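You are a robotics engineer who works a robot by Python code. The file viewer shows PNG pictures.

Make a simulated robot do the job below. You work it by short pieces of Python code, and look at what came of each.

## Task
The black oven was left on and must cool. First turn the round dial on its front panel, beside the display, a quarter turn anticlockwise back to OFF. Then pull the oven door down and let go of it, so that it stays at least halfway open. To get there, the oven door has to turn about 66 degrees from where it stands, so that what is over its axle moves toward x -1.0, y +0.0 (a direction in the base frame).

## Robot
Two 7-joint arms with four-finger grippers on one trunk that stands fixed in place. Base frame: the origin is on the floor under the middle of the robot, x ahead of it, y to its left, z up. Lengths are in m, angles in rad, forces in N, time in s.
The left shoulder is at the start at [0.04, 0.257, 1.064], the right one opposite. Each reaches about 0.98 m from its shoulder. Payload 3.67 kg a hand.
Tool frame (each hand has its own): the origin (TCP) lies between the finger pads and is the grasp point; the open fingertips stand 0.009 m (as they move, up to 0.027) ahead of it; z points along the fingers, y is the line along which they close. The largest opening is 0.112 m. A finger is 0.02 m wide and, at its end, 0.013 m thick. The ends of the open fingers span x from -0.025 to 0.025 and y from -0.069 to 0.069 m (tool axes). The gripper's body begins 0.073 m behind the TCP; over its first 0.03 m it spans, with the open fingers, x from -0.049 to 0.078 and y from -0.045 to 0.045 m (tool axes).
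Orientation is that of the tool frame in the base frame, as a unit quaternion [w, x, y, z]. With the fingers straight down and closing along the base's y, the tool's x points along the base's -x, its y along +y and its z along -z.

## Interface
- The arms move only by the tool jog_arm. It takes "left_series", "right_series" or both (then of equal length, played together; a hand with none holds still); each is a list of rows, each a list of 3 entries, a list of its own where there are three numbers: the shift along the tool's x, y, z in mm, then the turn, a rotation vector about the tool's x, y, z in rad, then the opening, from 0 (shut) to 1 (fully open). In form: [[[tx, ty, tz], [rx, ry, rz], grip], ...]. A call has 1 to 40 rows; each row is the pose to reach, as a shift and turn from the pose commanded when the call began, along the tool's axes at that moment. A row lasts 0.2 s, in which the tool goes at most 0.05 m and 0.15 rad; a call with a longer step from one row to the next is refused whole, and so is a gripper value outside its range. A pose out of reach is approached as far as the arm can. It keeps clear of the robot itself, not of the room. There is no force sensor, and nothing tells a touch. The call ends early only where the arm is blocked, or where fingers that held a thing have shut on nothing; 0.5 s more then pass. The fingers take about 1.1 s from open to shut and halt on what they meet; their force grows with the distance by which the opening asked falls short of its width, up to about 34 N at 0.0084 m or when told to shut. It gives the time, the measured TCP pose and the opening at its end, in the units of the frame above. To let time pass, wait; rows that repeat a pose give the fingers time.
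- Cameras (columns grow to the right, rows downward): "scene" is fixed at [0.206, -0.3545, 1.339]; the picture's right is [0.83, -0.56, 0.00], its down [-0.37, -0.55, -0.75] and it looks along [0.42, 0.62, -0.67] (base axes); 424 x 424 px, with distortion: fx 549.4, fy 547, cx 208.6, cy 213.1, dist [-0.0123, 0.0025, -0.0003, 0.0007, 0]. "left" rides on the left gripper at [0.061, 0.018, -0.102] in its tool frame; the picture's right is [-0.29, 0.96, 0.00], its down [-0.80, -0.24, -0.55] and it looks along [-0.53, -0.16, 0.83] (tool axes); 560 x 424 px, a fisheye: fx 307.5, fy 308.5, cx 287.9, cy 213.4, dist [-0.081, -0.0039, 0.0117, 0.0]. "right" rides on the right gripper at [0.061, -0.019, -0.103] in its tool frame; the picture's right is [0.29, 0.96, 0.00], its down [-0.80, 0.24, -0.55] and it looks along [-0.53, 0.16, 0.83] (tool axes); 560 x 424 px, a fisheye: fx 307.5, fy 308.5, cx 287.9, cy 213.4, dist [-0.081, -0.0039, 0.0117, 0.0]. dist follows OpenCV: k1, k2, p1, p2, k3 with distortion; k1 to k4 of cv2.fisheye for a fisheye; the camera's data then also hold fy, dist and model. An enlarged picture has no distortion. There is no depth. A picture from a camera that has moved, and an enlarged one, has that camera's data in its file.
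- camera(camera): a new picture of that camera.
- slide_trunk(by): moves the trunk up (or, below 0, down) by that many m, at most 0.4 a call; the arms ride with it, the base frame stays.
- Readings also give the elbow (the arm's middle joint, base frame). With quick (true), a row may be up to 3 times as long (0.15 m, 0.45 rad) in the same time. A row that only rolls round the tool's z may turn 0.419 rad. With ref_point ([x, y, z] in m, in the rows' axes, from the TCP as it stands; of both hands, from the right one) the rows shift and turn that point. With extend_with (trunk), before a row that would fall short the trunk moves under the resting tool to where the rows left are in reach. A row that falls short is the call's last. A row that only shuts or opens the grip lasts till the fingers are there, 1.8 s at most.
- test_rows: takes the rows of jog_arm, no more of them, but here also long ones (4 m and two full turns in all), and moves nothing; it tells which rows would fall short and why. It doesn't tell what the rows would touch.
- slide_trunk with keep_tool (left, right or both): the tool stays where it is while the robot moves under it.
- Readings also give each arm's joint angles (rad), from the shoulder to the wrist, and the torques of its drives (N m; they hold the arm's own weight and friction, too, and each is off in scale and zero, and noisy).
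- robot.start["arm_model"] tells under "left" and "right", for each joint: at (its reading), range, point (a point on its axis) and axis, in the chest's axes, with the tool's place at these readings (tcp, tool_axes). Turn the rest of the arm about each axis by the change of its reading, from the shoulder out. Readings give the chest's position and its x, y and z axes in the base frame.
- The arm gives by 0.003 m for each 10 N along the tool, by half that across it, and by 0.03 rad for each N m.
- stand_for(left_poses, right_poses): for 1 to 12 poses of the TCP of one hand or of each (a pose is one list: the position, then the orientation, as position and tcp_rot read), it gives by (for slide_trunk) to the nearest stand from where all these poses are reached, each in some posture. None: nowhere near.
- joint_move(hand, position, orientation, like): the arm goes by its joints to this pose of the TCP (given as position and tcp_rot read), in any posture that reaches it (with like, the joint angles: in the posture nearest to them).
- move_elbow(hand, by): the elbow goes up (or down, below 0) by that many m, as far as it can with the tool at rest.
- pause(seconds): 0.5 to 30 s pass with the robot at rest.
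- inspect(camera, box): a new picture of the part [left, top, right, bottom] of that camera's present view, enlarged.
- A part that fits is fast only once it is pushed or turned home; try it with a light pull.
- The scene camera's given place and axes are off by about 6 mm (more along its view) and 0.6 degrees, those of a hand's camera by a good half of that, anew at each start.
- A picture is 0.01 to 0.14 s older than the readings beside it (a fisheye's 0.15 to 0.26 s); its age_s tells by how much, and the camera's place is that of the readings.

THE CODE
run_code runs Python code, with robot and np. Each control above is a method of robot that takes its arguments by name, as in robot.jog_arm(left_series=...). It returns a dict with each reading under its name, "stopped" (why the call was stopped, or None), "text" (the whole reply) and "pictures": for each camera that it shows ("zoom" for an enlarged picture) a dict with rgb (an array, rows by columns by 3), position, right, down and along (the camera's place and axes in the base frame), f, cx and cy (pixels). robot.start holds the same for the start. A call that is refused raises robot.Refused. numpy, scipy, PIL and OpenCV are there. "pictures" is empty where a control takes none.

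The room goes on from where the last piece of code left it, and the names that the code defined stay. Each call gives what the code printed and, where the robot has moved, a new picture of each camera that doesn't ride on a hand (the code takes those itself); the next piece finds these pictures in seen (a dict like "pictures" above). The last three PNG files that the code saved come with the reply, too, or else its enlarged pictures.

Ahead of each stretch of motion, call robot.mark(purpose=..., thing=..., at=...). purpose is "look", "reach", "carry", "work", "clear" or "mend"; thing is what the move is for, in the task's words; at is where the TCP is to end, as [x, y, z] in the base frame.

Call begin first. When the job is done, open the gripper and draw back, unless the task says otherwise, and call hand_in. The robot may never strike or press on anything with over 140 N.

Request:
begin()

```text
The code runs in /workdir/runs/start0.
t: 0.0
left_position: [0.5404, 0.3483, 0.9792]
left_tcp_rot: [-0.001, 0.0, 1.0, 0.0]
left_width: 0.112
left_joint angles: [1.319, 1.059, -0.923, 1.789, 1.534, -2.011, 0.681]
left_joint torques: [22.73, 2.53, 12.57, 1.54, -0.01, -0.13, -0.12]
left_elbow: [0.2324, 0.5505, 1.0343]
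right_position: [0.6115, -0.0682, 0.9594]
right_tcp_rot: [0.0, 0.0, 1.0, 0.0]
right_width: 0.112
right_joint angles: [1.391, 0.358, -1.025, 1.442, 1.314, -2.014, 0.977]
right_joint torques: [28.22, 0.25, 9.9, 1.4, 0.18, -0.07, 0.58]
right_elbow: [0.3781, -0.3562, 1.0193]
trunk travel left (down, up): [-0.184, 0.33]
chest position: [0.0055, 0.0012, 1.062]
chest axes: [[1.0, -0.0002, -0.005], [0.0002, 1.0, -0.0012], [0.005, 0.0012, 1.0]]
at 0 s; pictures: scene
```

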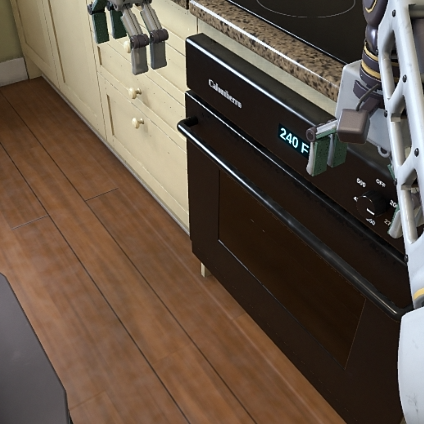

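```python
from PIL import Image
import cv2, json
print(robot.start.keys())
print(robot.start['arm_model'])
def save(p,name,scale=1):
    im=Image.fromarray(np.asarray(p['rgb']).astype(np.uint8))
    if scale!=1: im=im.resize((int(im.width*scale),int(im.height*scale)),Image.LANCZOS)
    im.save(name)
r=robot.camera(camera='scene'); S0=r['pictures']['scene']; print({k:v for k,v in S0.items() if k!='rgb'})
save(S0,'s0.png',2)
r=robot.camera(camera='left'); L0=r['pictures']['left']; save(L0,'l0.png',2)
r=robot.camera(camera='right'); R0=r['pictures']['right']; save(R0,'r0.png',2)
print({k:v for k,v in R0.items() if k!='rgb'})
print(r['text'])
```

```text
dict_keys(['stopped', 'text', 't', 'left_position', 'left_tcp_rot', 'left_width', 'left_joint angles', 'left_joint torques', 'left_elbow', 'right_position', 'right_tcp_rot', 'right_width', 'right_joint angles', 'right_joint torques', 'right_elbow', 'trunk travel left (down, up)', 'chest position', 'chest axes', 'pictures', 'arm_model'])
{'left': {'at': [1.31947, 1.05889, -0.92276, 1.78896, 1.53467, -2.01079, 0.68103], 'range': [[-1.15192, 2.96706], [-0.40143, 2.56563], [-2.56563, 2.56563], [0.03491, 2.51327], [-2.86234, 2.86234], [-2.00713, 2.00713], [-3.00197, 3.00197]], 'point': [[0.0347, 0.1798, 0.0013], [0.0347, 0.2552, 0.0014], [0.0847, 0.3472, -0.0111], [0.2282, 0.549, -0.0267], [0.3383, 0.5009, 0.0276], [0.5282, 0.3459, 0.1447], [0.5287, 0.346, 0.0897]], 'axis': [[0.0, -1.0, -0.0012], [0.2438, -0.0012, 0.9698], [-0.475, -0.872, 0.1183], [0.316, -0.2945, -0.9019], [-0.6991, 0.5704, -0.4312], [-0.6296, -0.7769, -0.0069], [-0.0089, -0.0017, 1.0]], 'slides': [False, False, False, False, False, False, False], 'tcp': [0.5302, 0.3463, -0.0768], 'tool_axes': [[-1.0, 0.0002, -0.0089], [0.0002, 1.0, 0.0017], [0.0089, 0.0017, -1.0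]]}, 'right': {'at': [1.39033, 0.35779, -1.02538, 1.44094, 1.31371, -2.01428, 0.97669], 'range': [[-1.15192, 2.96706], [-0.40143, 2.56563], [-2.56563, 2.56563], [0.03491, 2.51327], [-2.86234, 2.86234], [-2.00713, 2.00713], [-3.00197, 3.00197]], 'point': [[0.0347, -0.1824, 0.0009], [0.0347, -0.2579, 0.0008], [0.1319, -0.2948, -0.0165], [0.3713, -0.355, -0.042], [0.4634, -0.2739, 0.0064], [0.5996, -0.0706, 0.1245], [0.6001, -0.0706, 0.0695]], 'axis': [[0.0, -1.0, -0.0012], [-0.1745, 0.0012, -0.9847], [0.9223, -0.3499, -0.1639], [-0.0297, -0.4871, 0.8729], [0.5014, 0.7482, 0.4345], [0.8287, -0.5596, 0.0072], [0.0094, 0.001, -1.0]], 'slides': [False, False, False, False, False, False, False], 'tcp': [0.6017, -0.0704, -0.097], 'tool_axes': [[-1.0, -0.0002, -0.0094], [-0.0002, 1.0, 0.001], [0.0094, 0.001, -1.0]]}}
{'position': array([ 0.206 , -0.3545,  1.339 ]), 'right': array([ 0.8293, -0.5588,  0.    ]), 'down': array([-0.3717, -0.5517, -0.7466]), 'along': array([ 0.4172,  0.6192, -0.6652]), 'f': 549.4, 'cx': 208.6, 'cy': 213.1, 'fy': 547.0, 'dist': array([-0.0123,  0.0025, -0.0003,  0.0007,  0.    ]), 'model': 'radial', 'age_s': 0.097}
{'position': array([ 0.5507, -0.0866,  1.0633]), 'right': array([-0.2876,  0.9577, -0.0011]), 'down': array([0.7976, 0.2402, 0.5533]), 'along': array([ 0.5302,  0.1583, -0.833 ]), 'f': 307.5, 'cx': 287.9, 'cy': 213.4, 'fy': 308.5, 'dist': array([-0.081 , -0.0039,  0.0117,  0.    ]), 'model': 'fisheye', 'age_s': 0.227}
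taken
at 0 s; pictures: s0.png, l0.png, r0.png
```

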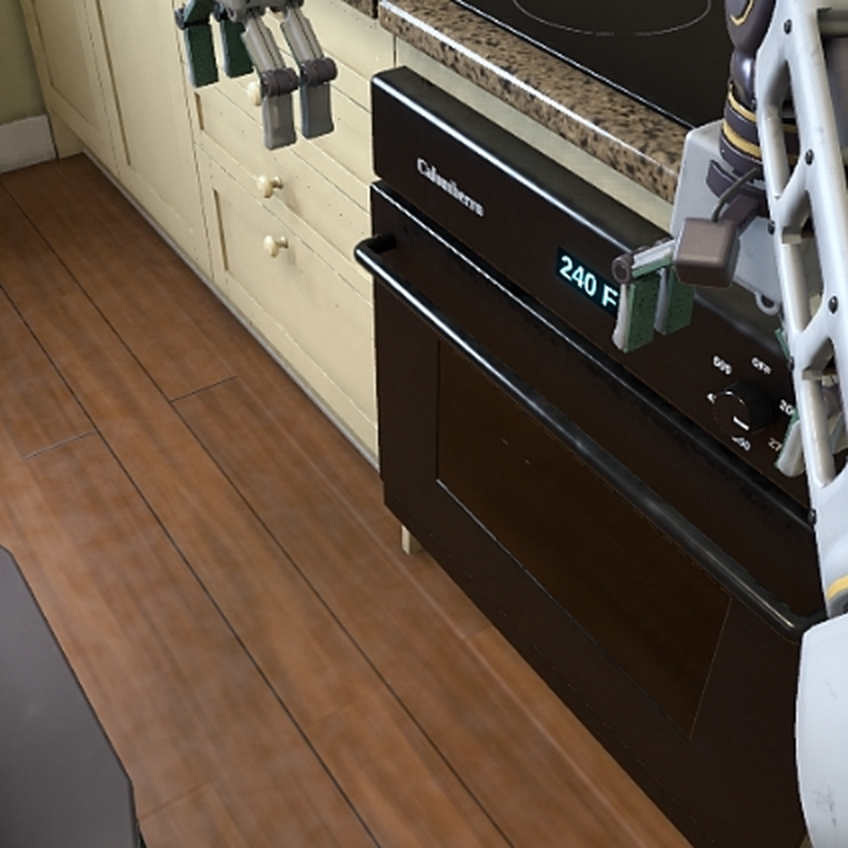

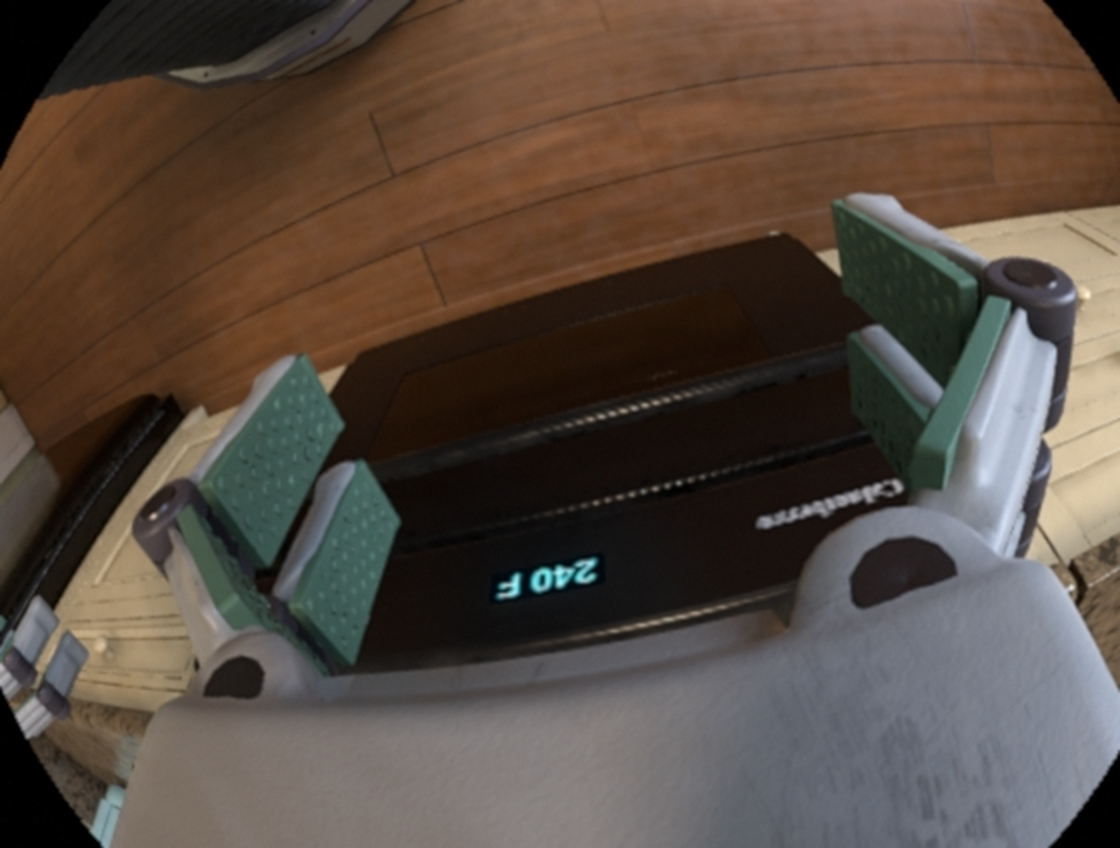

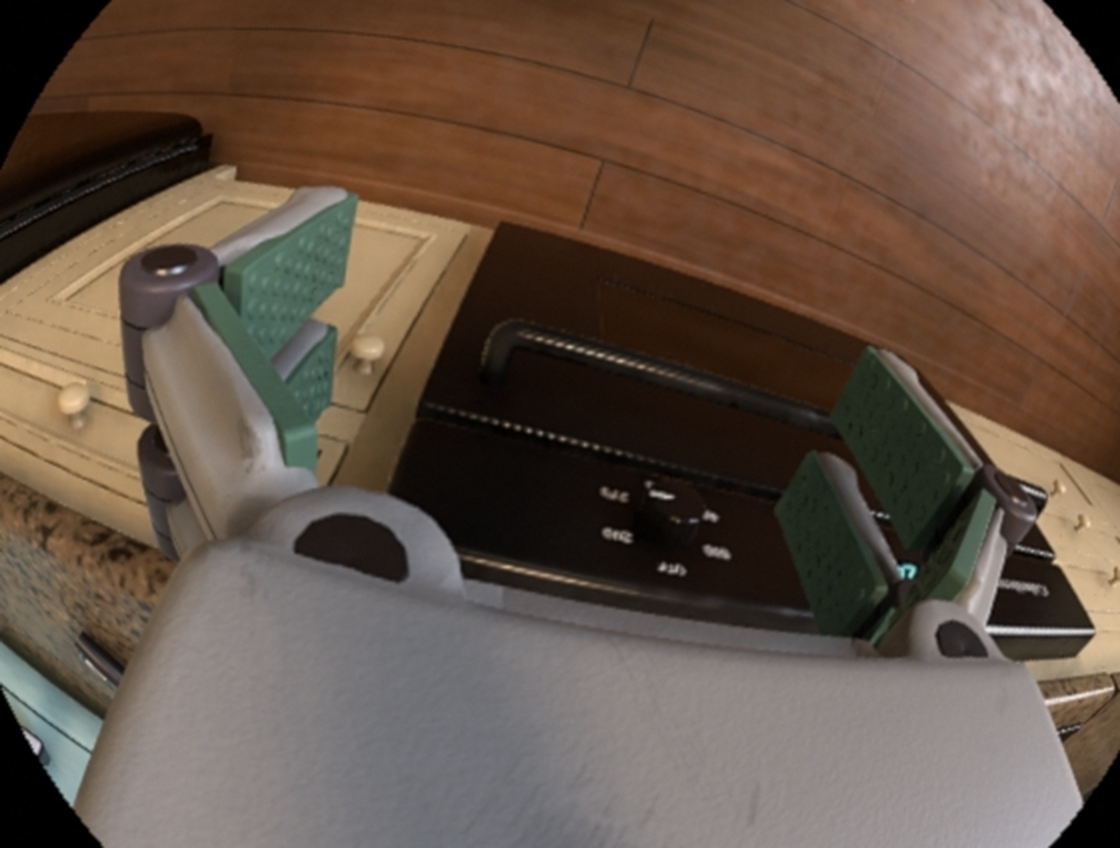

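```python
def insp(cam,box,name=None,gamma=1.0):
    r=robot.inspect(camera=cam,box=box); p=r['pictures']['zoom']
    if name:
        a=(255*(np.asarray(p['rgb'])/255.)**gamma).astype(np.uint8)
        Image.fromarray(a).resize((a.shape[1]*2,a.shape[0]*2),Image.LANCZOS).save(name)
    print({k:v for k,v in p.items() if k!='rgb'}, np.asarray(p['rgb']).shape)
    return p
ZS=insp('scene',[336,166,408,238],'a.png',0.55)
ZR=insp('right',[290,222,376,302],'b.png',0.55)
ZR2=insp('right',[200,100,440,300],'c.png',0.55)
```

```text
{'position': array([ 0.206 , -0.3545,  1.339 ]), 'right': array([ 0.8293, -0.5588,  0.    ]), 'down': array([-0.3717, -0.5517, -0.7466]), 'along': array([ 0.4172,  0.6192, -0.6652]), 'f': 3218.9, 'cx': -746.0, 'cy': 277.3, 'age_s': 0.097} (424, 424, 3)
{'position': array([ 0.5507, -0.0866,  1.0633]), 'right': array([-0.2876,  0.9577, -0.0011]), 'down': array([0.7976, 0.2402, 0.5533]), 'along': array([ 0.5302,  0.1583, -0.833 ]), 'f': 1859.0, 'cx': -12.9, 'cy': -33.1, 'age_s': 0.227} (560, 560, 3)
{'position': array([ 0.5507, -0.0866,  1.0633]), 'right': array([-0.2876,  0.9577, -0.0011]), 'down': array([0.7976, 0.2402, 0.5533]), 'along': array([ 0.5302,  0.1583, -0.833 ]), 'f': 615.9, 'cx': 194.0, 'cy': 315.2, 'age_s': 0.227} (560, 560, 3)
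at 0 s; pictures: a.png, b.png, c.png
```

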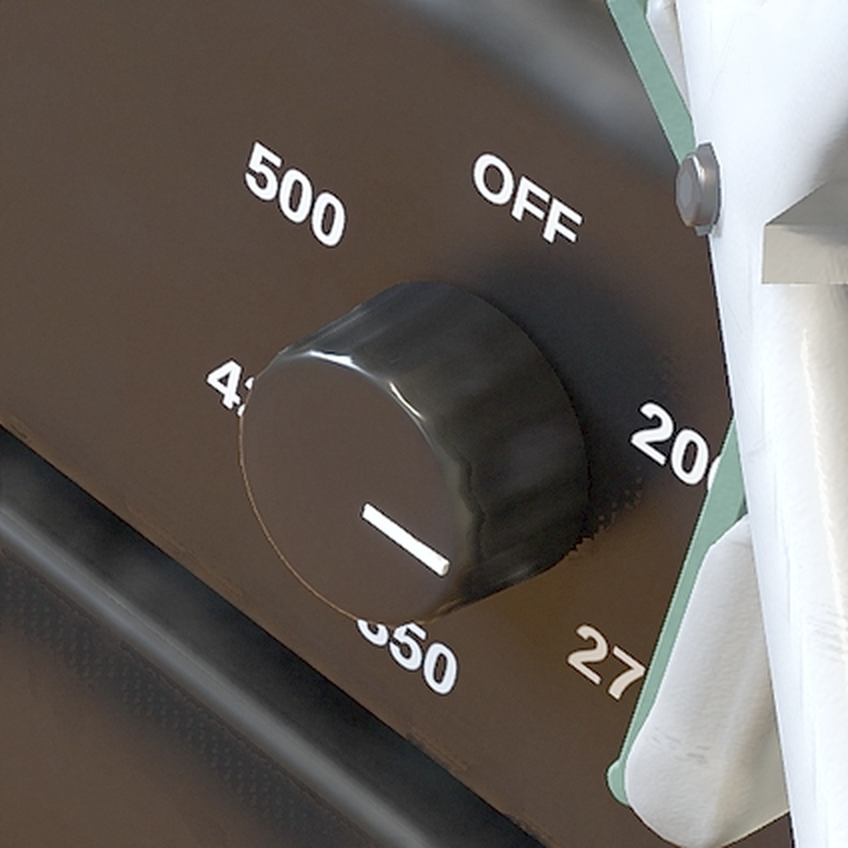

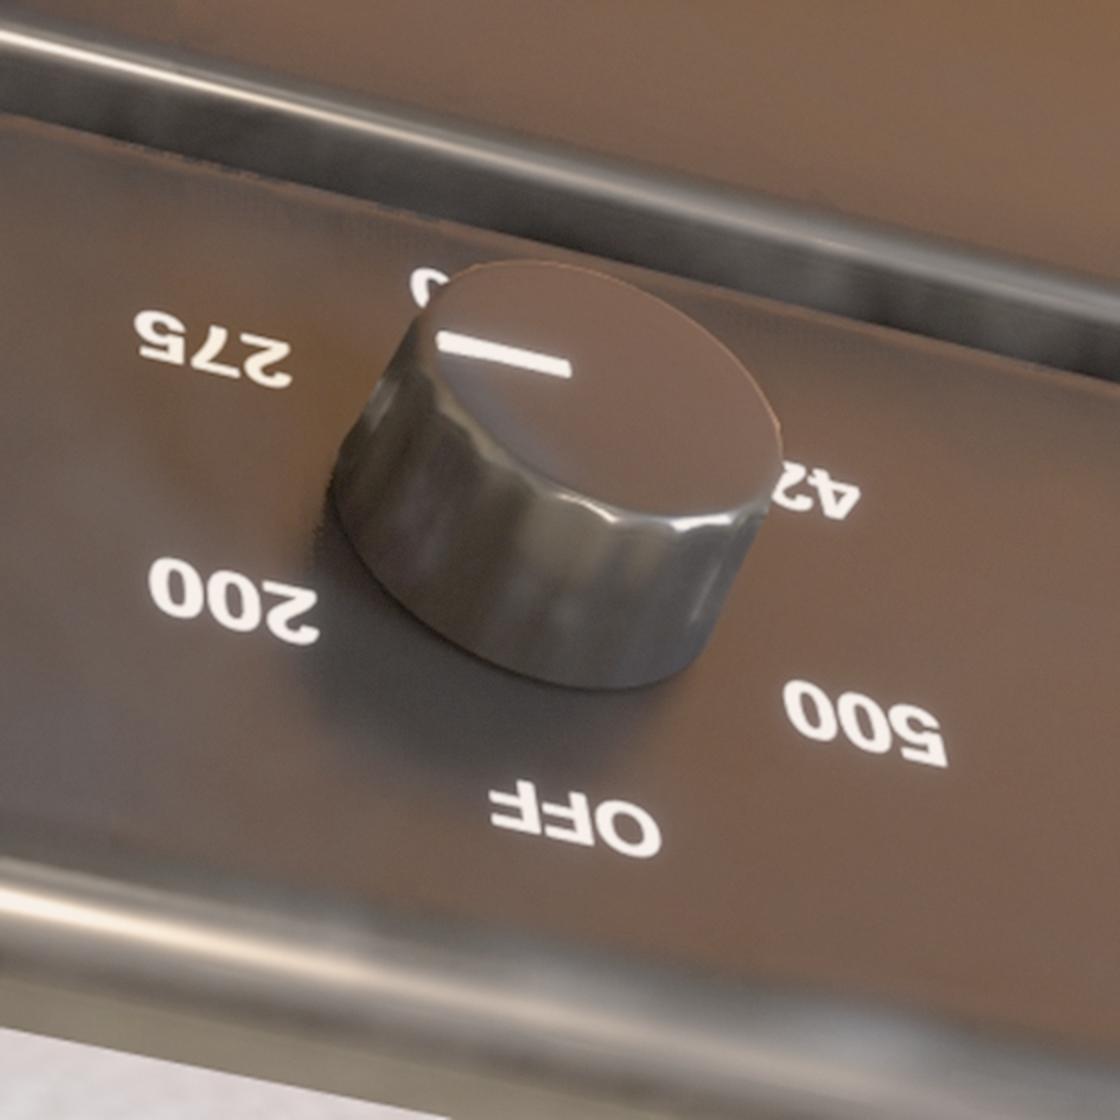

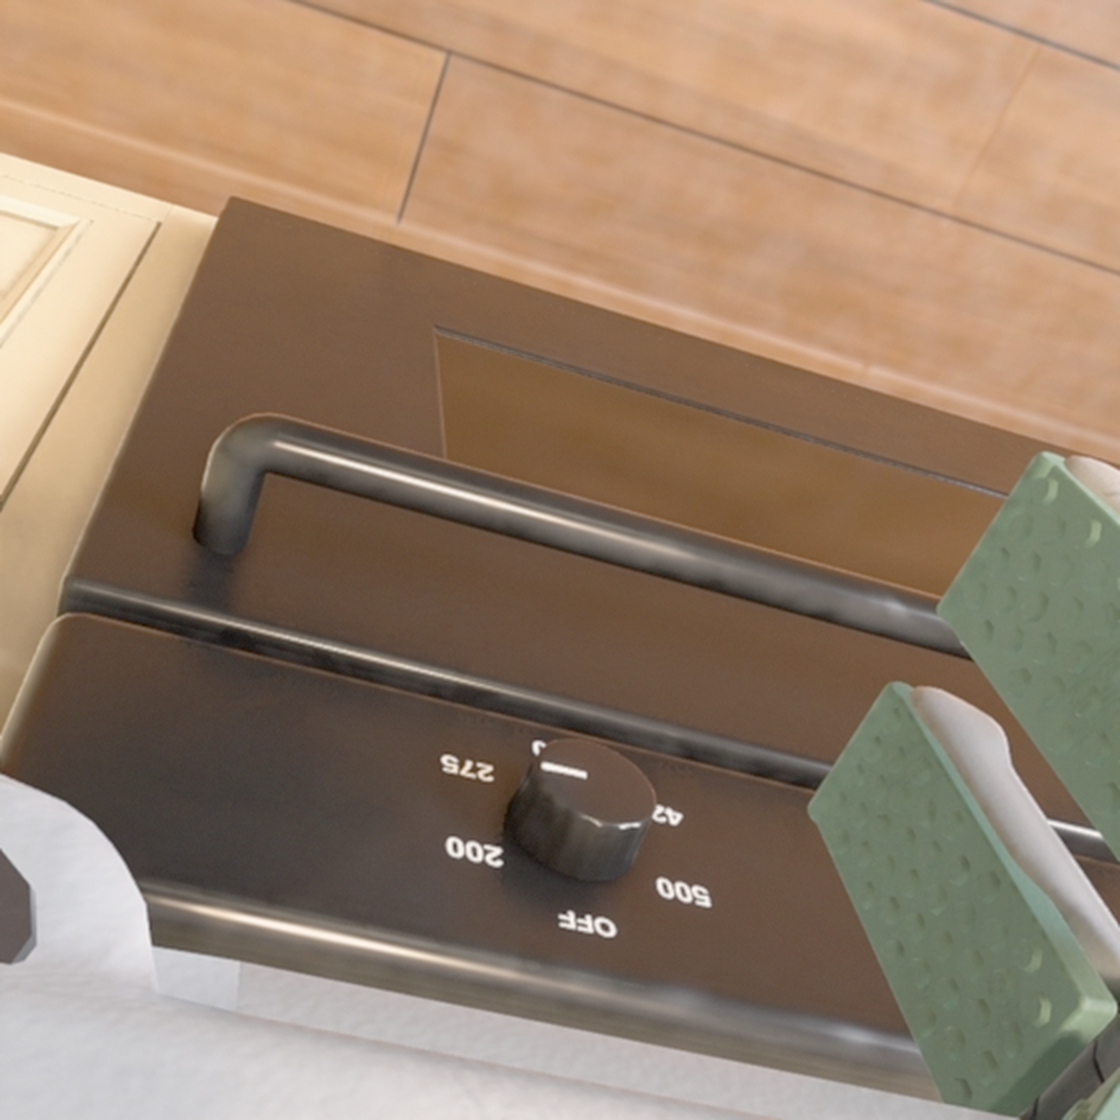

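```python
def ray(p,u,v):
    f=p['f']; fy=p.get('fy',f)
    x=(u-p['cx'])/f; y=(v-p['cy'])/fy
    m=p.get('model')
    K=np.array([[f,0,p['cx']],[0,fy,p['cy']],[0,0,1.]])
    if m=='fisheye':
        x,y=cv2.fisheye.undistortPoints(np.array([[[u,v]]],float),K,np.array(p['dist'],float)).ravel()
    elif m=='radial':
        x,y=cv2.undistortPoints(np.array([[[u,v]]],float),K,np.array(p['dist'],float)).ravel()
    d=x*np.array(p['right'])+y*np.array(p['down'])+np.array(p['along'])
    return np.array(p['position'],float),d/np.linalg.norm(d)
def r2(p,u,v): return ray(p,(u+.5)/2-.5,(v+.5)/2-.5)
def tri(*rs):
    A=np.zeros((3,3));b=np.zeros(3)
    for o,d in rs:
        M=np.eye(3)-np.outer(d,d);A+=M;b+=M@o
    x=np.linalg.solve(A,b)
    return x,[np.linalg.norm(np.cross(x-o,d)) for o,d in rs]
def plane(r,ax,val):
    o,d=r; return o+d*(val-o[ax])/d[ax]
def proj(p,X):
    X=np.atleast_2d(X)-p['position']
    c=np.stack([X@p['right'],X@p['down'],X@p['along']],1)
    f=p['f']; fy=p.get('fy',f)
    K=np.array([[f,0,p['cx']],[0,fy,p['cy']],[0,0,1.]])
    m=p.get('model')
    if m=='fisheye': return cv2.fisheye.projectPoints(c[None],np.zeros(3),np.zeros(3),K,np.array(p['dist'],float))[0][0]
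    return cv2.projectPoints(c,np.zeros(3),np.zeros(3),K,np.array(p['dist'],float) if m else None)[0][:,0]
np.set_printoptions(precision=4,suppress=True)
pts={'mo':((445,569),(437,341)),'mi':((366,511),(571,369)),'O':((492,178),(635,830)),'500m':((296,196),(865,722)),'500l':((329,219),(812,709)),'200':((688,458),(233,602)),'275':((587,651),(266,362))}
for k,(a,b) in pts.items(): print(k,tri(r2(ZS,*a),r2(ZR,*b)))
ZS2=insp('scene',[160,20,290,150],'a.png',0.55)
ZS3=insp('scene',[300,240,424,364],'b.png',0.55)
ZL=insp('left',[150,80,470,350],'c.png',0.55)
```

```text
mo (array([0.7684, 0.0263, 0.7751]), [np.float64(0.0007225426922991147), np.float64(0.0007225426922989511)])
mi (array([0.7678, 0.0402, 0.7754]), [np.float64(0.0009413846592420513), np.float64(0.0009413846592421155)])
O (array([0.7908, 0.0504, 0.8144]), [np.float64(0.0012053461263795697), np.float64(0.0012053461263798638)])
500m (array([0.7849, 0.0753, 0.7981]), [np.float64(0.0008889722780351116), np.float64(0.000888972278035019)])
500l (array([0.7856, 0.0699, 0.7973]), [np.float64(0.0010293297455352744), np.float64(0.0010293297455351196)])
200 (array([0.7933, 0.0122, 0.7921]), [np.float64(0.0008841812210188416), np.float64(0.000884181221018937)])
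275 (array([0.7919, 0.0177, 0.7549]), [np.float64(0.0008457147714144444), np.float64(0.0008457147714142411)])
{'position': array([ 0.206 , -0.3545,  1.339 ]), 'right': array([ 0.8293, -0.5588,  0.    ]), 'down': array([-0.3717, -0.5517, -0.7466]), 'along': array([ 0.4172,  0.6192, -0.6652]), 'f': 1780.0, 'cx': 158.9, 'cy': 629.2, 'age_s': 0.097} (424, 424, 3)
{'position': array([ 0.206 , -0.3545,  1.339 ]), 'right': array([ 0.8293, -0.5588,  0.    ]), 'down': array([-0.3717, -0.5517, -0.7466]), 'along': array([ 0.4172,  0.6192, -0.6652]), 'f': 1864.2, 'cx': -309.3, 'cy': -91.7, 'age_s': 0.097} (424, 424, 3)
{'position': array([0.4789, 0.3671, 1.0817]), 'right': array([ 0.2884,  0.9575, -0.0003]), 'down': array([ 0.7972, -0.2399,  0.5541]), 'along': array([ 0.5305, -0.1601, -0.8324]), 'f': 420.9, 'cx': 228.7, 'cy': 276.2, 'age_s': 0.219} (560, 560, 3)
at 0 s; pictures: a.png, b.png, c.png
```

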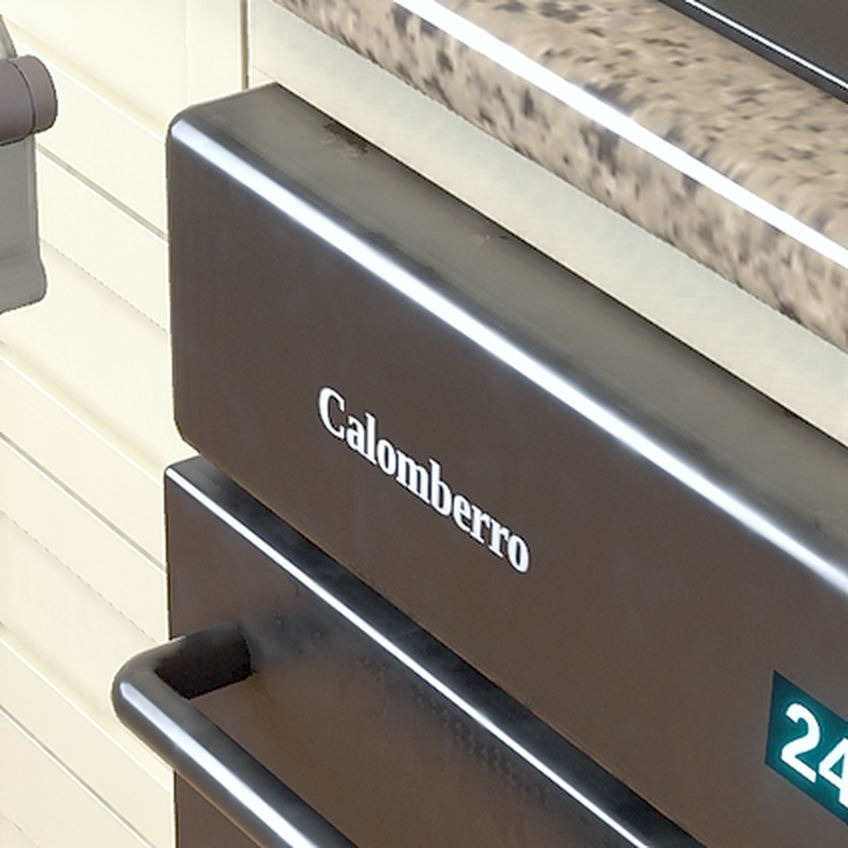

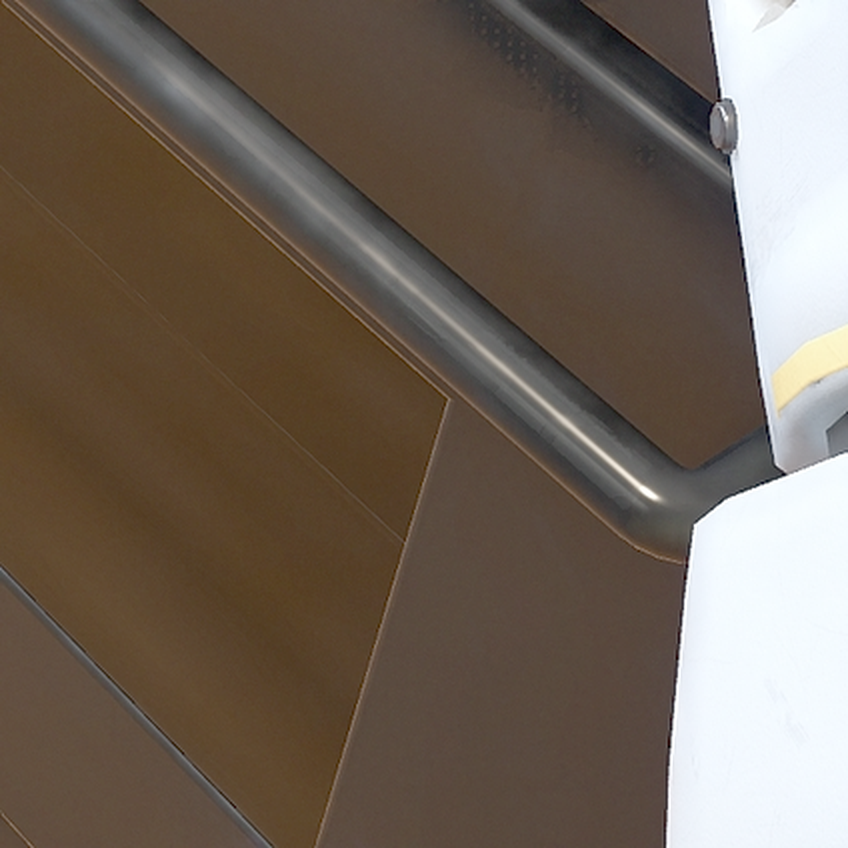

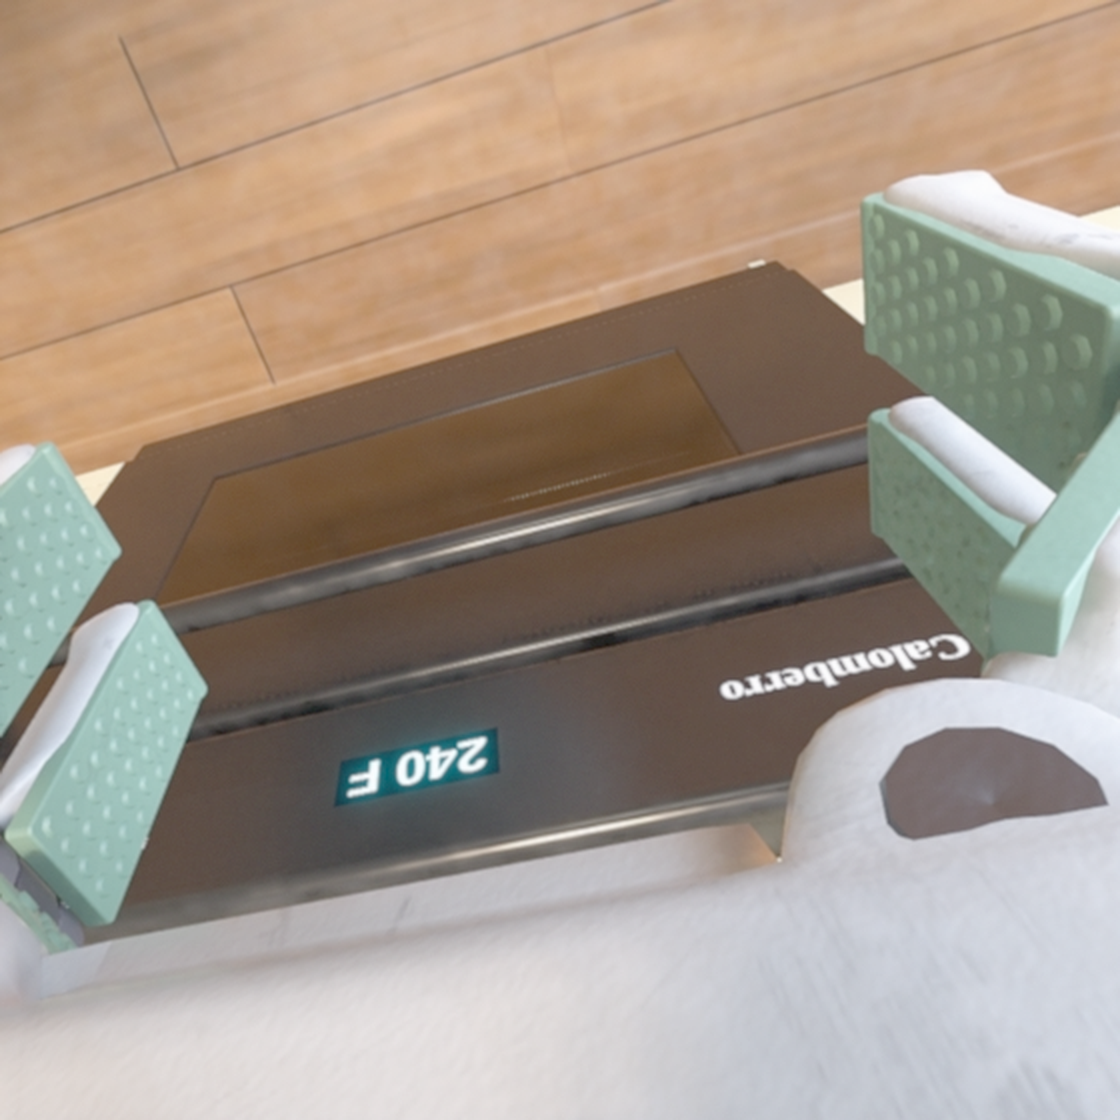

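```python
print('win LR',tri(r2(ZR2,435,327),r2(ZL,215,477),r2(S0,690,738)))
print('win LL',tri(r2(ZL,678,349),r2(S0,437,480)))
print('o',tri(r2(ZS2,519,554),r2(ZL,732,690)))
print('disp',tri(r2(ZS2,777,671),r2(ZL,498,772)),tri(r2(ZS2,766,762),r2(ZL,497,727)))
ZS4=insp('scene',[170,200,270,300],'a.png',0.5)
ZL2=insp('left',[340,90,430,170],'b.png',0.5)
ZR3=insp('right',[205,100,325,220],'c.png',0.5)
```

```text
win LR (array([0.7957, 0.0154, 0.3347]), [np.float64(0.002464658139872429), np.float64(0.001172358192871346), np.float64(0.0014954773873462018)])
win LL (array([0.7998, 0.4822, 0.3312]), [np.float64(0.00037478827421967494), np.float64(0.0003747882742199561)])
o (array([0.799 , 0.4148, 0.7675]), [np.float64(0.0005647648482646683), np.float64(0.0005647648482646016)])
disp (array([0.7986, 0.292 , 0.7898]), [np.float64(0.0005309619219038535), np.float64(0.000530961921904053)]) (array([0.7985, 0.2927, 0.7587]), [np.float64(0.00045120779259141624), np.float64(0.00045120779259122184)])
{'position': array([ 0.206 , -0.3545,  1.339 ]), 'right': array([ 0.8293, -0.5588,  0.    ]), 'down': array([-0.3717, -0.5517, -0.7466]), 'along': array([ 0.4172,  0.6192, -0.6652]), 'f': 2319.5, 'cx': 164.0, 'cy': 55.3, 'age_s': 0.097} (424, 424, 3)
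{'position': array([0.4789, 0.3671, 1.0817]), 'right': array([ 0.2884,  0.9575, -0.0003]), 'down': array([ 0.7972, -0.2399,  0.5541]), 'along': array([ 0.5305, -0.1601, -0.8324]), 'f': 1474.3, 'cx': -255.4, 'cy': 738.7, 'age_s': 0.219} (560, 560, 3)
{'position': array([ 0.5507, -0.0866,  1.0633]), 'right': array([-0.2876,  0.9577, -0.0011]), 'down': array([0.7976, 0.2402, 0.5533]), 'along': array([ 0.5302,  0.1583, -0.833 ]), 'f': 1315.4, 'cx': 389.5, 'cy': 530.5, 'age_s': 0.227} (560, 560, 3)
at 0 s; pictures: a.png, b.png, c.png
```

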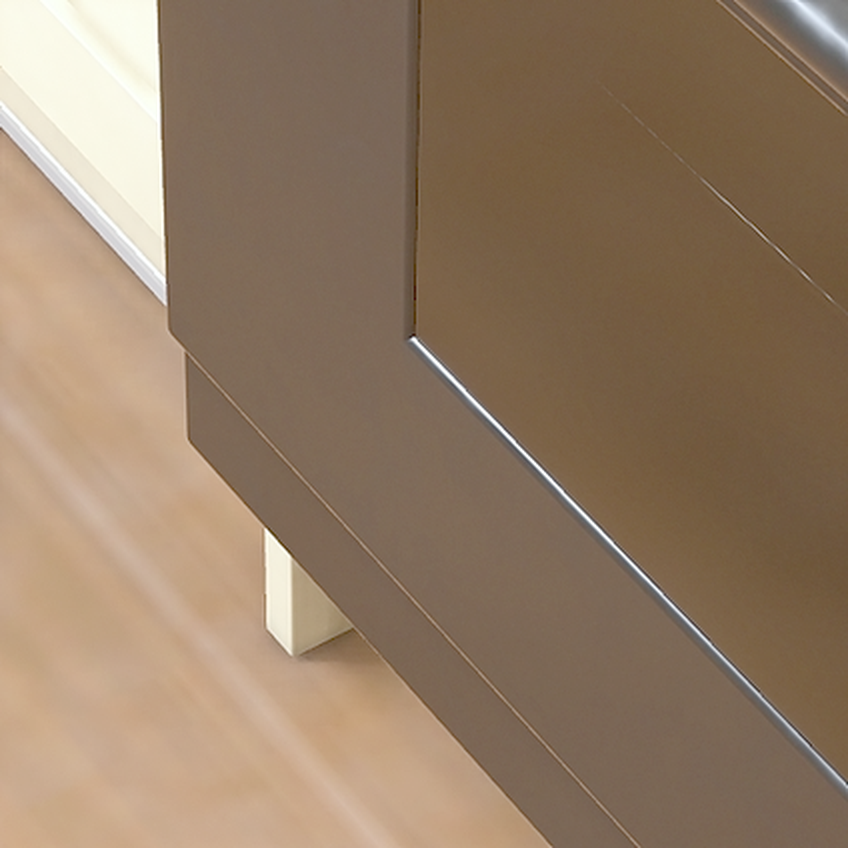

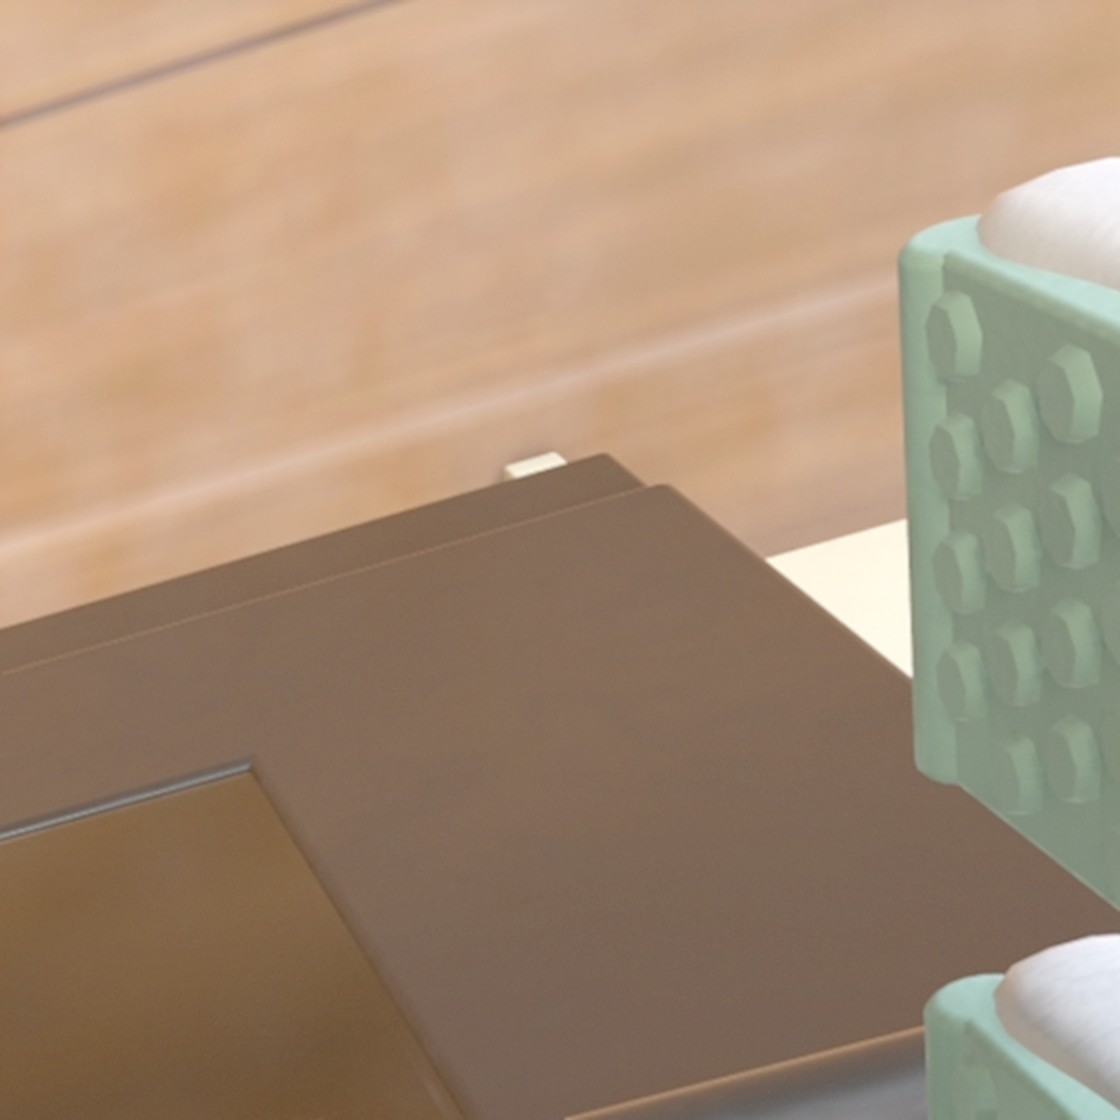

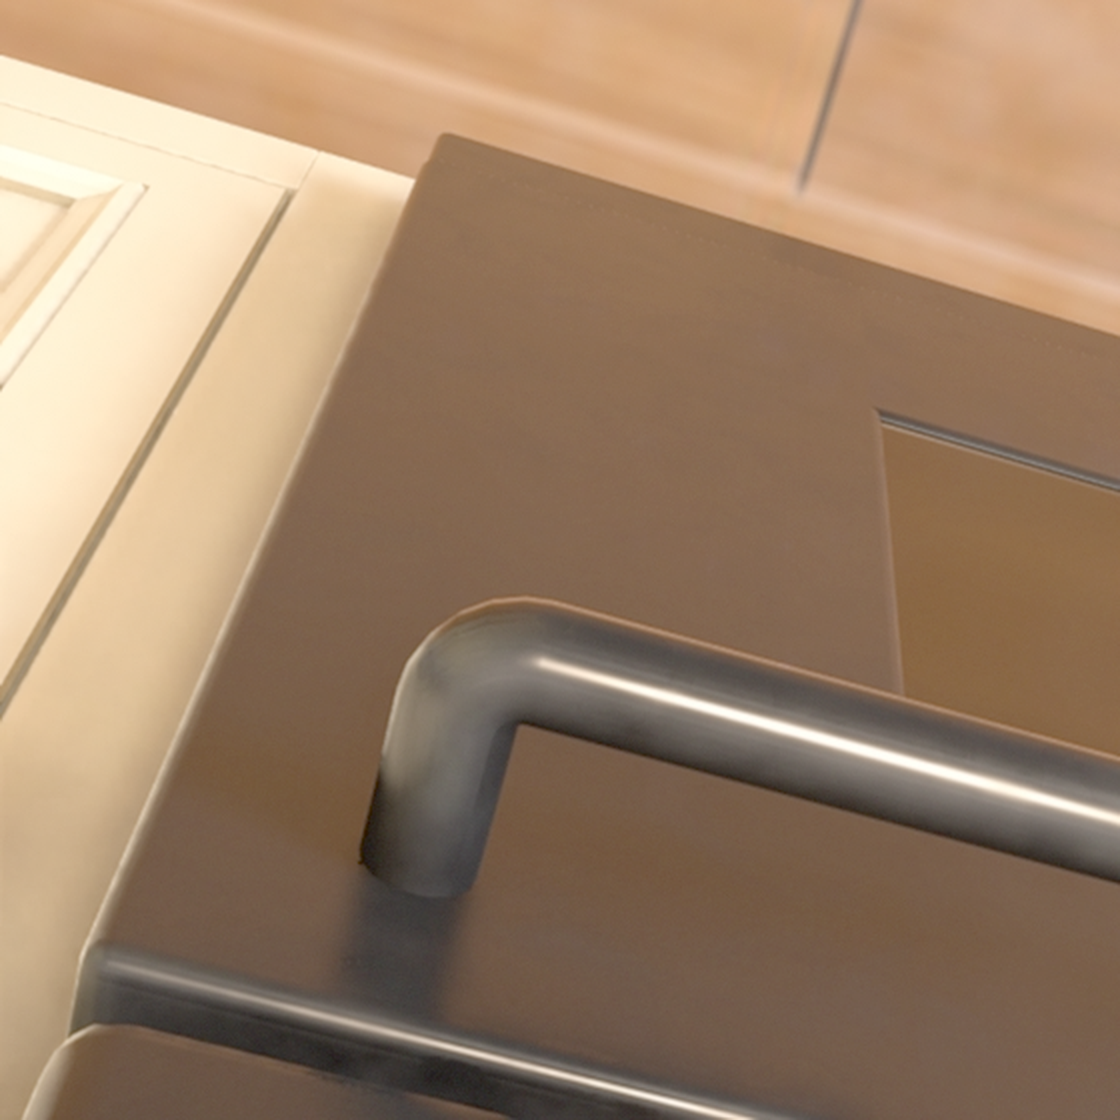

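```python
print('door LL',tri(r2(ZS4,170,330),r2(ZL2,667,484)))
print('strip LL',tri(r2(ZS4,188,439),r2(ZL2,607,453)))
print('win LL',tri(r2(ZS4,412,338),r2(ZL2,250,765)))
print('leg',tri(r2(ZS4,294,657),r2(ZL2,503,466)),tri(r2(ZS4,267,627),r2(ZL2,556,451)))
print('door LR',tri(r2(ZR3,424,162),r2(ZL,124,461)))
print('strip LR',tri(r2(ZR3,443,132),r2(ZL,143,445)))
for X in (0.792,0.797):
  print(X,'door TR',plane(r2(ZR3,88,940),0,X),'door TL',plane(r2(ZS2,166,468),0,X),'handle foot R',plane(r2(ZR3,420,862),0,X),'handle foot L',plane(r2(ZS2,232,652),0,X),'panel TL',plane(r2(ZS2,170,120),0,X))
print('bar R corner',tri(r2(ZR3,480,655),r2(ZS3,668,517)))
# bar as line: planes from edge lines
def pl(p,a,b):
    o,d1=r2(p,*a);_,d2=r2(p,*b);n=np.cross(d1,d2);n/=np.linalg.norm(n)
    if n[0]<0:n=-n
    return o,n
edges=[(pl(ZR3,(560,604),(1118,753)),1),(pl(ZR3,(522,724),(1118,880)),-1),
       (pl(ZS3,(30,0),(620,531)),1),(pl(ZS3,(140,0),(683,467)),-1),
       (pl(ZL,(160,603),(865,426)),1),(pl(ZL,(180,633),(867,460)),-1),
       (pl(ZS2,(125,722),(272,847)),1),(pl(ZS2,(190,700),(358,847)),-1)]
from scipy.optimize import least_squares
ys=[(-.08,.02)]*2+[(-.08,.1)]*2+[(.1,.45)]*2+[(.5,.55)]*2
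def res(v):
    out=[]
    for ((o,n),s),yy in zip(edges,ys):
        for y in yy:
            P=np.array([v[0]+v[3]*(y-.25),y,v[1]+v[4]*(y-.25)]); out.append((P-o)@n-s*v[2])
    return out
s=least_squares(res,[.74,.66,.01,0,0]);print(s.x,np.array(s.fun))
s=least_squares(lambda v:res(list(v)+[0,0]),[.74,.66,.01]);print(s.x,np.array(s.fun))
```

```text
door LL (array([0.798 , 0.6229, 0.2208]), [np.float64(0.0007333111312673347), np.float64(0.0007333111312673365)])
strip LL (array([0.8044, 0.6233, 0.1633]), [np.float64(0.0005704229300758888), np.float64(0.0005704229300757166)])
win LL (array([0.7981, 0.479 , 0.3343]), [np.float64(0.0004902911394810504), np.float64(0.0004902911394813487)])
leg (array([0.8524, 0.6298, 0.0117]), [np.float64(0.0009440187816831419), np.float64(0.000944018781683076)]) (array([0.8525, 0.6484, 0.0115]), [np.float64(0.0008259061426527226), np.float64(0.0008259061426526776)])
door LR (array([ 0.7969, -0.1306,  0.2167]), [np.float64(0.0007450520369221553), np.float64(0.0007450520369218752)])
strip LR (array([ 0.8029, -0.1293,  0.162 ]), [np.float64(0.0021704286931523097), np.float64(0.0021704286931524186)])
0.792 door TR [ 0.792  -0.1309  0.6993] door TL [0.792  0.6119 0.7088] handle foot R [ 0.792  -0.0822  0.6486] handle foot L [0.792  0.5704 0.6544] panel TL [0.792  0.6023 0.8409]
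0.797 door TR [ 0.797  -0.1318  0.6918] door TL [0.797  0.6201 0.7034] handle foot R [ 0.797  -0.0821  0.64  ] handle foot L [0.797  0.5783 0.6486] panel TL [0.797  0.6105 0.8366]
bar R corner (array([ 0.7454, -0.0806,  0.6546]), [np.float64(0.0010608825879138883), np.float64(0.0010608825879139592)])
[ 0.7389  0.6658  0.0101 -0.0145  0.0262] [ 0.0002  0.0007 -0.0006 -0.0002  0.0006 -0.001   0.0003  0.0003  0.0004
 -0.0007 -0.0009  0.0009 -0.0004  0.0003  0.0003 -0.    ]
[0.7398 0.6647 0.01  ] [-0.0002  0.0006 -0.0007 -0.0002  0.0021 -0.0002  0.002   0.0011  0.0008
 -0.0006 -0.0004  0.0006 -0.0015 -0.0011 -0.0009 -0.0015]
at 0 s; pictures: none, as the robot has not moved
```

```python
from scipy.spatial.transform import Rotation as Ro, Slerp
def q2R(q): return Ro.from_quat([q[1],q[2],q[3],q[0]])
def R2q(R): x,y,z,w=R.as_quat(); return [w,x,y,z]
cmd={h:(np.array(robot.start[h+'_position']),q2R(robot.start[h+'_tcp_rot'])) for h in('left','right')}
def rows(h,poses,base=None):
    p0,R0_=base or cmd[h]
    return [[(R0_.inv().apply(np.array(p)-p0)*1000).tolist(),(R0_.inv()*R).as_rotvec().tolist(),float(g)] for p,R,g in poses]
def ori(pitch,roll,yaw=0):
    # pitch down from horizontal +x (deg), roll about tool z; roll 0: tool y=+Y, camera below
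    return Ro.from_euler('z',yaw,degrees=True)*Ro.from_euler('y',90+pitch,degrees=True)*Ro.from_euler('z',roll,degrees=True)
for z in (0.2,0.3,0.4): print(z,[plane(r2(S0,*a),2,z) for a in [(2,548),(133,783),(140,846)]],[plane(r2(L0,*a),2,z) for a in [(40,97),(250,85),(410,3)]])
T=[([0.66,0.047,0.80],ori(10,0),.7),([0.765,0.047,0.775],ori(0,0),.7),([0.765,0.047,0.775],ori(0,-90),.7),([0.68,0.047,0.775],ori(0,-90),.7)]
print(robot.test_rows(right_series=rows('right',T))['text'])
H=np.array([0.81,0.23]); B=np.array([0.741,0.66])
def arc(th,y,H=H,B=B):
    t=np.radians(th); d=B-H
    return np.array([H[0]+d[0]*np.cos(t)-d[1]*np.sin(t),y,H[1]+d[0]*np.sin(t)+d[1]*np.cos(t)])
print(arc(66,0))
T2=T+[(arc(t,0.0),ori(20,-90),.5) for t in range(0,70,6)]
print('R',robot.test_rows(right_series=rows('right',T2))['text'])
for y in (0.25,0.35,0.45,0.5):
  for roll in (90,-90):
    T3=[([0.64,y,0.72],ori(30,roll),.6)]+[(arc(t,y),ori(20,roll),.5) for t in range(0,70,6)]
    print('L',y,roll,robot.test_rows(left_series=rows('left',T3))['text'])
```

```text
0.2 [array([0.2993, 0.8174, 0.2   ]), array([0.3066, 0.3776, 0.2   ]), array([0.2824, 0.3019, 0.2   ])] [array([-0.0343, -0.6078,  0.2   ]), array([ 0.2797, -0.1063,  0.2   ]), array([0.2806, 0.1794, 0.2   ])]
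0.3 [array([0.2911, 0.7145, 0.3   ]), array([0.2977, 0.3133, 0.3   ]), array([0.2757, 0.2443, 0.3   ])] [array([ 0.0239, -0.4972,  0.3   ]), array([ 0.3023, -0.0527,  0.3   ]), array([0.3031, 0.2007, 0.3   ])]
0.4 [array([0.2829, 0.6116, 0.4   ]), array([0.2889, 0.249 , 0.4   ]), array([0.269 , 0.1866, 0.4   ])] [array([ 0.0821, -0.3867,  0.4   ]), array([0.3249, 0.001 , 0.4   ]), array([0.3256, 0.222 , 0.4   ])]
every row is in reach
[0.3891 0.     0.3419]
R right hand would fall short: row 14, 15, 16 (row 14: the arm would meet the robot's body; short by 0.036 m and 0.0 rad; no clear posture reaches the last pose from here; it does with the tool turned by [0.0, 0.524, 0.0] rad about the base axes; with extend_with the robot looks for a place from which the rows are in reach)
L 0.25 90 every row is in reach
L 0.25 -90 every row is in reach
L 0.35 90 every row is in reach
L 0.35 -90 every row is in reach
L 0.45 90 every row is in reach
L 0.45 -90 every row is in reach
L 0.5 90 every row is in reach
L 0.5 -90 every row is in reach
at 0 s; pictures: scene
```

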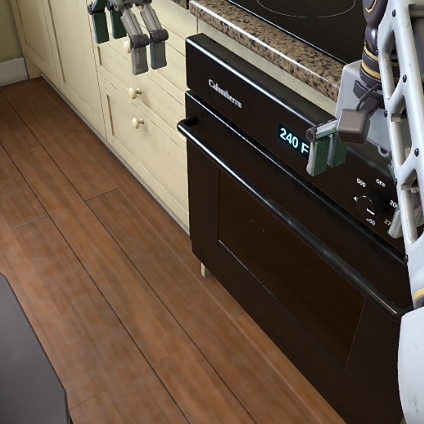

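```python
grip={'left':1.0,'right':1.0}
def ease(n,a=0.25):
    t=np.linspace(0,1,2001); v=np.minimum(1,np.minimum(t/a,(1-t)/a)); s=np.cumsum(v); s=(s-s[0])/(s[-1]-s[0])
    return np.interp(np.arange(1,n+1)/n,t,s)
def seg(a,b,n,e=0.25):
    sl=Slerp([0,1],Ro.concatenate([a[1],b[1]]))
    return [(np.array(a[0])*(1-s)+np.array(b[0])*s,sl(min(s,1)),a[2]*(1-s)+b[2]*s) for s in ease(n,e)]
def cur(h): return (cmd[h][0],cmd[h][1],grip[h])
def go(**kw):
    args={h+'_series':rows(h,P) for h,P in kw.items()}
    r=robot.jog_arm(**args)
    for h,P in kw.items():
        if r['stopped'] is None: cmd[h]=(np.array(P[-1][0],float),P[-1][1])
        else: cmd[h]=(np.array(r[h+'_position']),q2R(r[h+'_tcp_rot']))
        grip[h]=P[-1][2]
        print(h,'err',np.array(r[h+'_position'])-P[-1][0],(q2R(r[h+'_tcp_rot'])*P[-1][1].inv()).as_rotvec())
    print(r['stopped']); print(r['text']); return r
pre=np.array([0.705,0.046,0.774])
P=seg(cur('right'),(pre,ori(0,0),0.65),15,0.2)
t=robot.test_rows(right_series=rows('right',P))['text'];print(t)
if t.startswith('every'):
    robot.mark(purpose='reach',thing='round dial',at=[0.766,0.046,0.774])
    r=go(right=P)
    R1=robot.camera(camera='right')['pictures']['right']; save(R1,'r1.png',2)
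```

```text
every row is in reach
right err [-0.0004 -0.001  -0.0004] [-0.0014  0.      0.0042]
None
t: 4.3
left_position: [0.5403, 0.3485, 0.979]
left_tcp_rot: [-0.001, 0.0, 1.0, -0.001]
left_width: 0.112
left_joint angles: [1.319, 1.058, -0.923, 1.787, 1.534, -2.011, 0.681]
left_joint torques: [22.56, 2.73, 13.02, 0.93, -0.07, -0.06, -0.08]
left_elbow: [0.2339, 0.5494, 1.0342]
right_position: [0.7046, 0.045, 0.7736]
right_tcp_rot: [0.707, -0.002, 0.707, 0.001]
right_width: 0.0733
right_joint angles: [1.141, 0.251, -1.754, 1.459, -0.487, -1.321, 1.897]
right_joint torques: [24.96, -2.03, 11.35, 1.81, -1.48, -0.57, 0.38]
right_elbow: [0.3565, -0.3105, 0.9134]
right joints allow a turn about the tool's z of: [1.571, -5.411]
trunk travel left (down, up): [-0.184, 0.33]
chest position: [0.0052, 0.0016, 1.062]
chest axes: [[1.0, 0.0, -0.0048], [0.0, 1.0, -0.0016], [0.0048, 0.0016, 1.0]]
at 4 s; pictures: scene, r1.png
```

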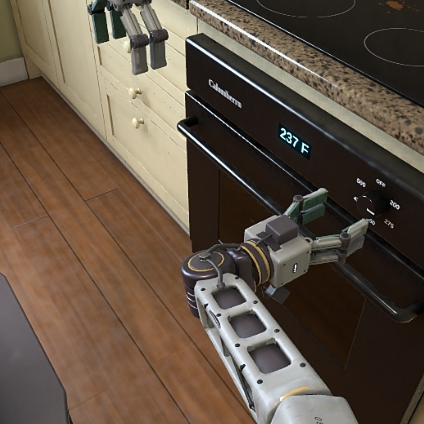

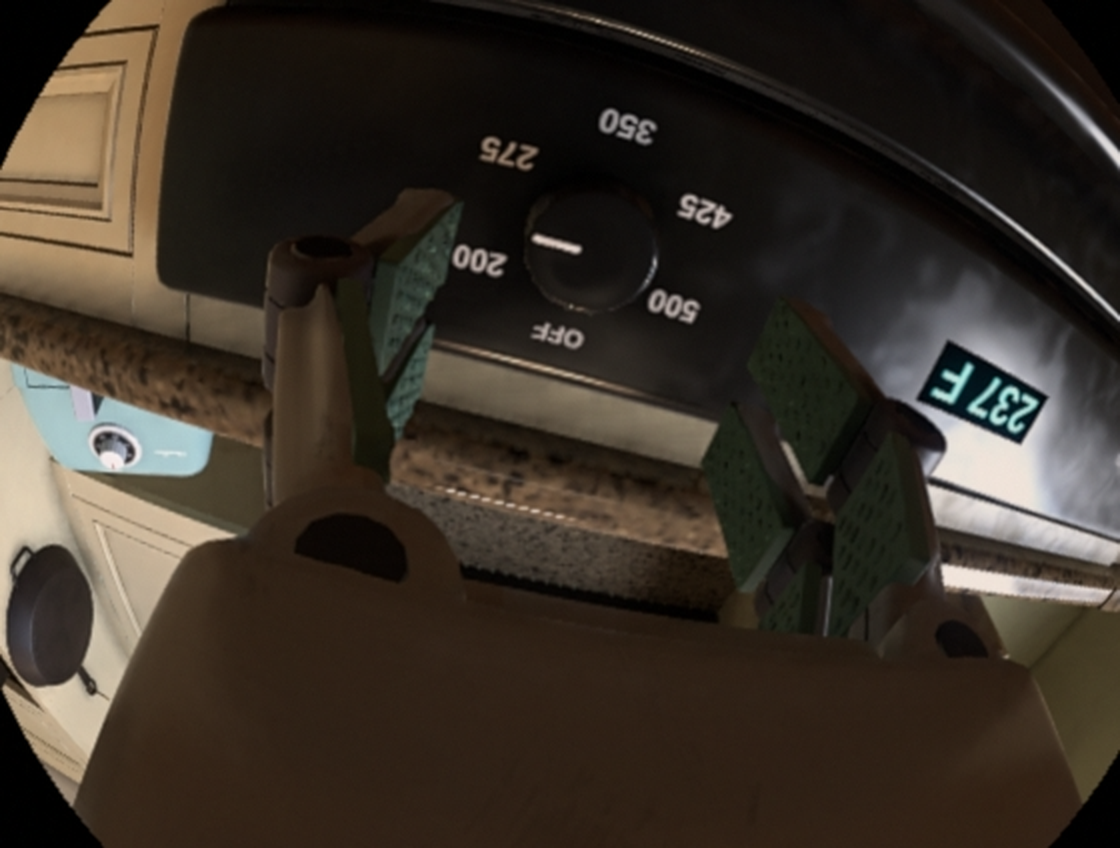

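```python
ZR4=insp('right',[215,40,375,190],'a.png',0.55)
ZS5=insp('scene',[280,150,410,280],'b.png',0.6)
```

```text
{'position': array([0.6023, 0.026 , 0.7133]), 'right': array([-0.0058,  0.9569, -0.2904]), 'down': array([-0.5532,  0.2388,  0.7981]), 'along': array([0.8331, 0.1653, 0.5279]), 'f': 893.2, 'cx': 253.0, 'cy': 618.1, 'age_s': 0.207} (560, 560, 3)
{'position': array([ 0.206 , -0.3545,  1.339 ]), 'right': array([ 0.8293, -0.5588,  0.    ]), 'down': array([-0.3717, -0.5517, -0.7466]), 'along': array([ 0.4172,  0.6192, -0.6652]), 'f': 1782.2, 'cx': -230.9, 'cy': 205.6, 'age_s': 0.11} (424, 424, 3)
at 4 s; pictures: a.png, b.png
```

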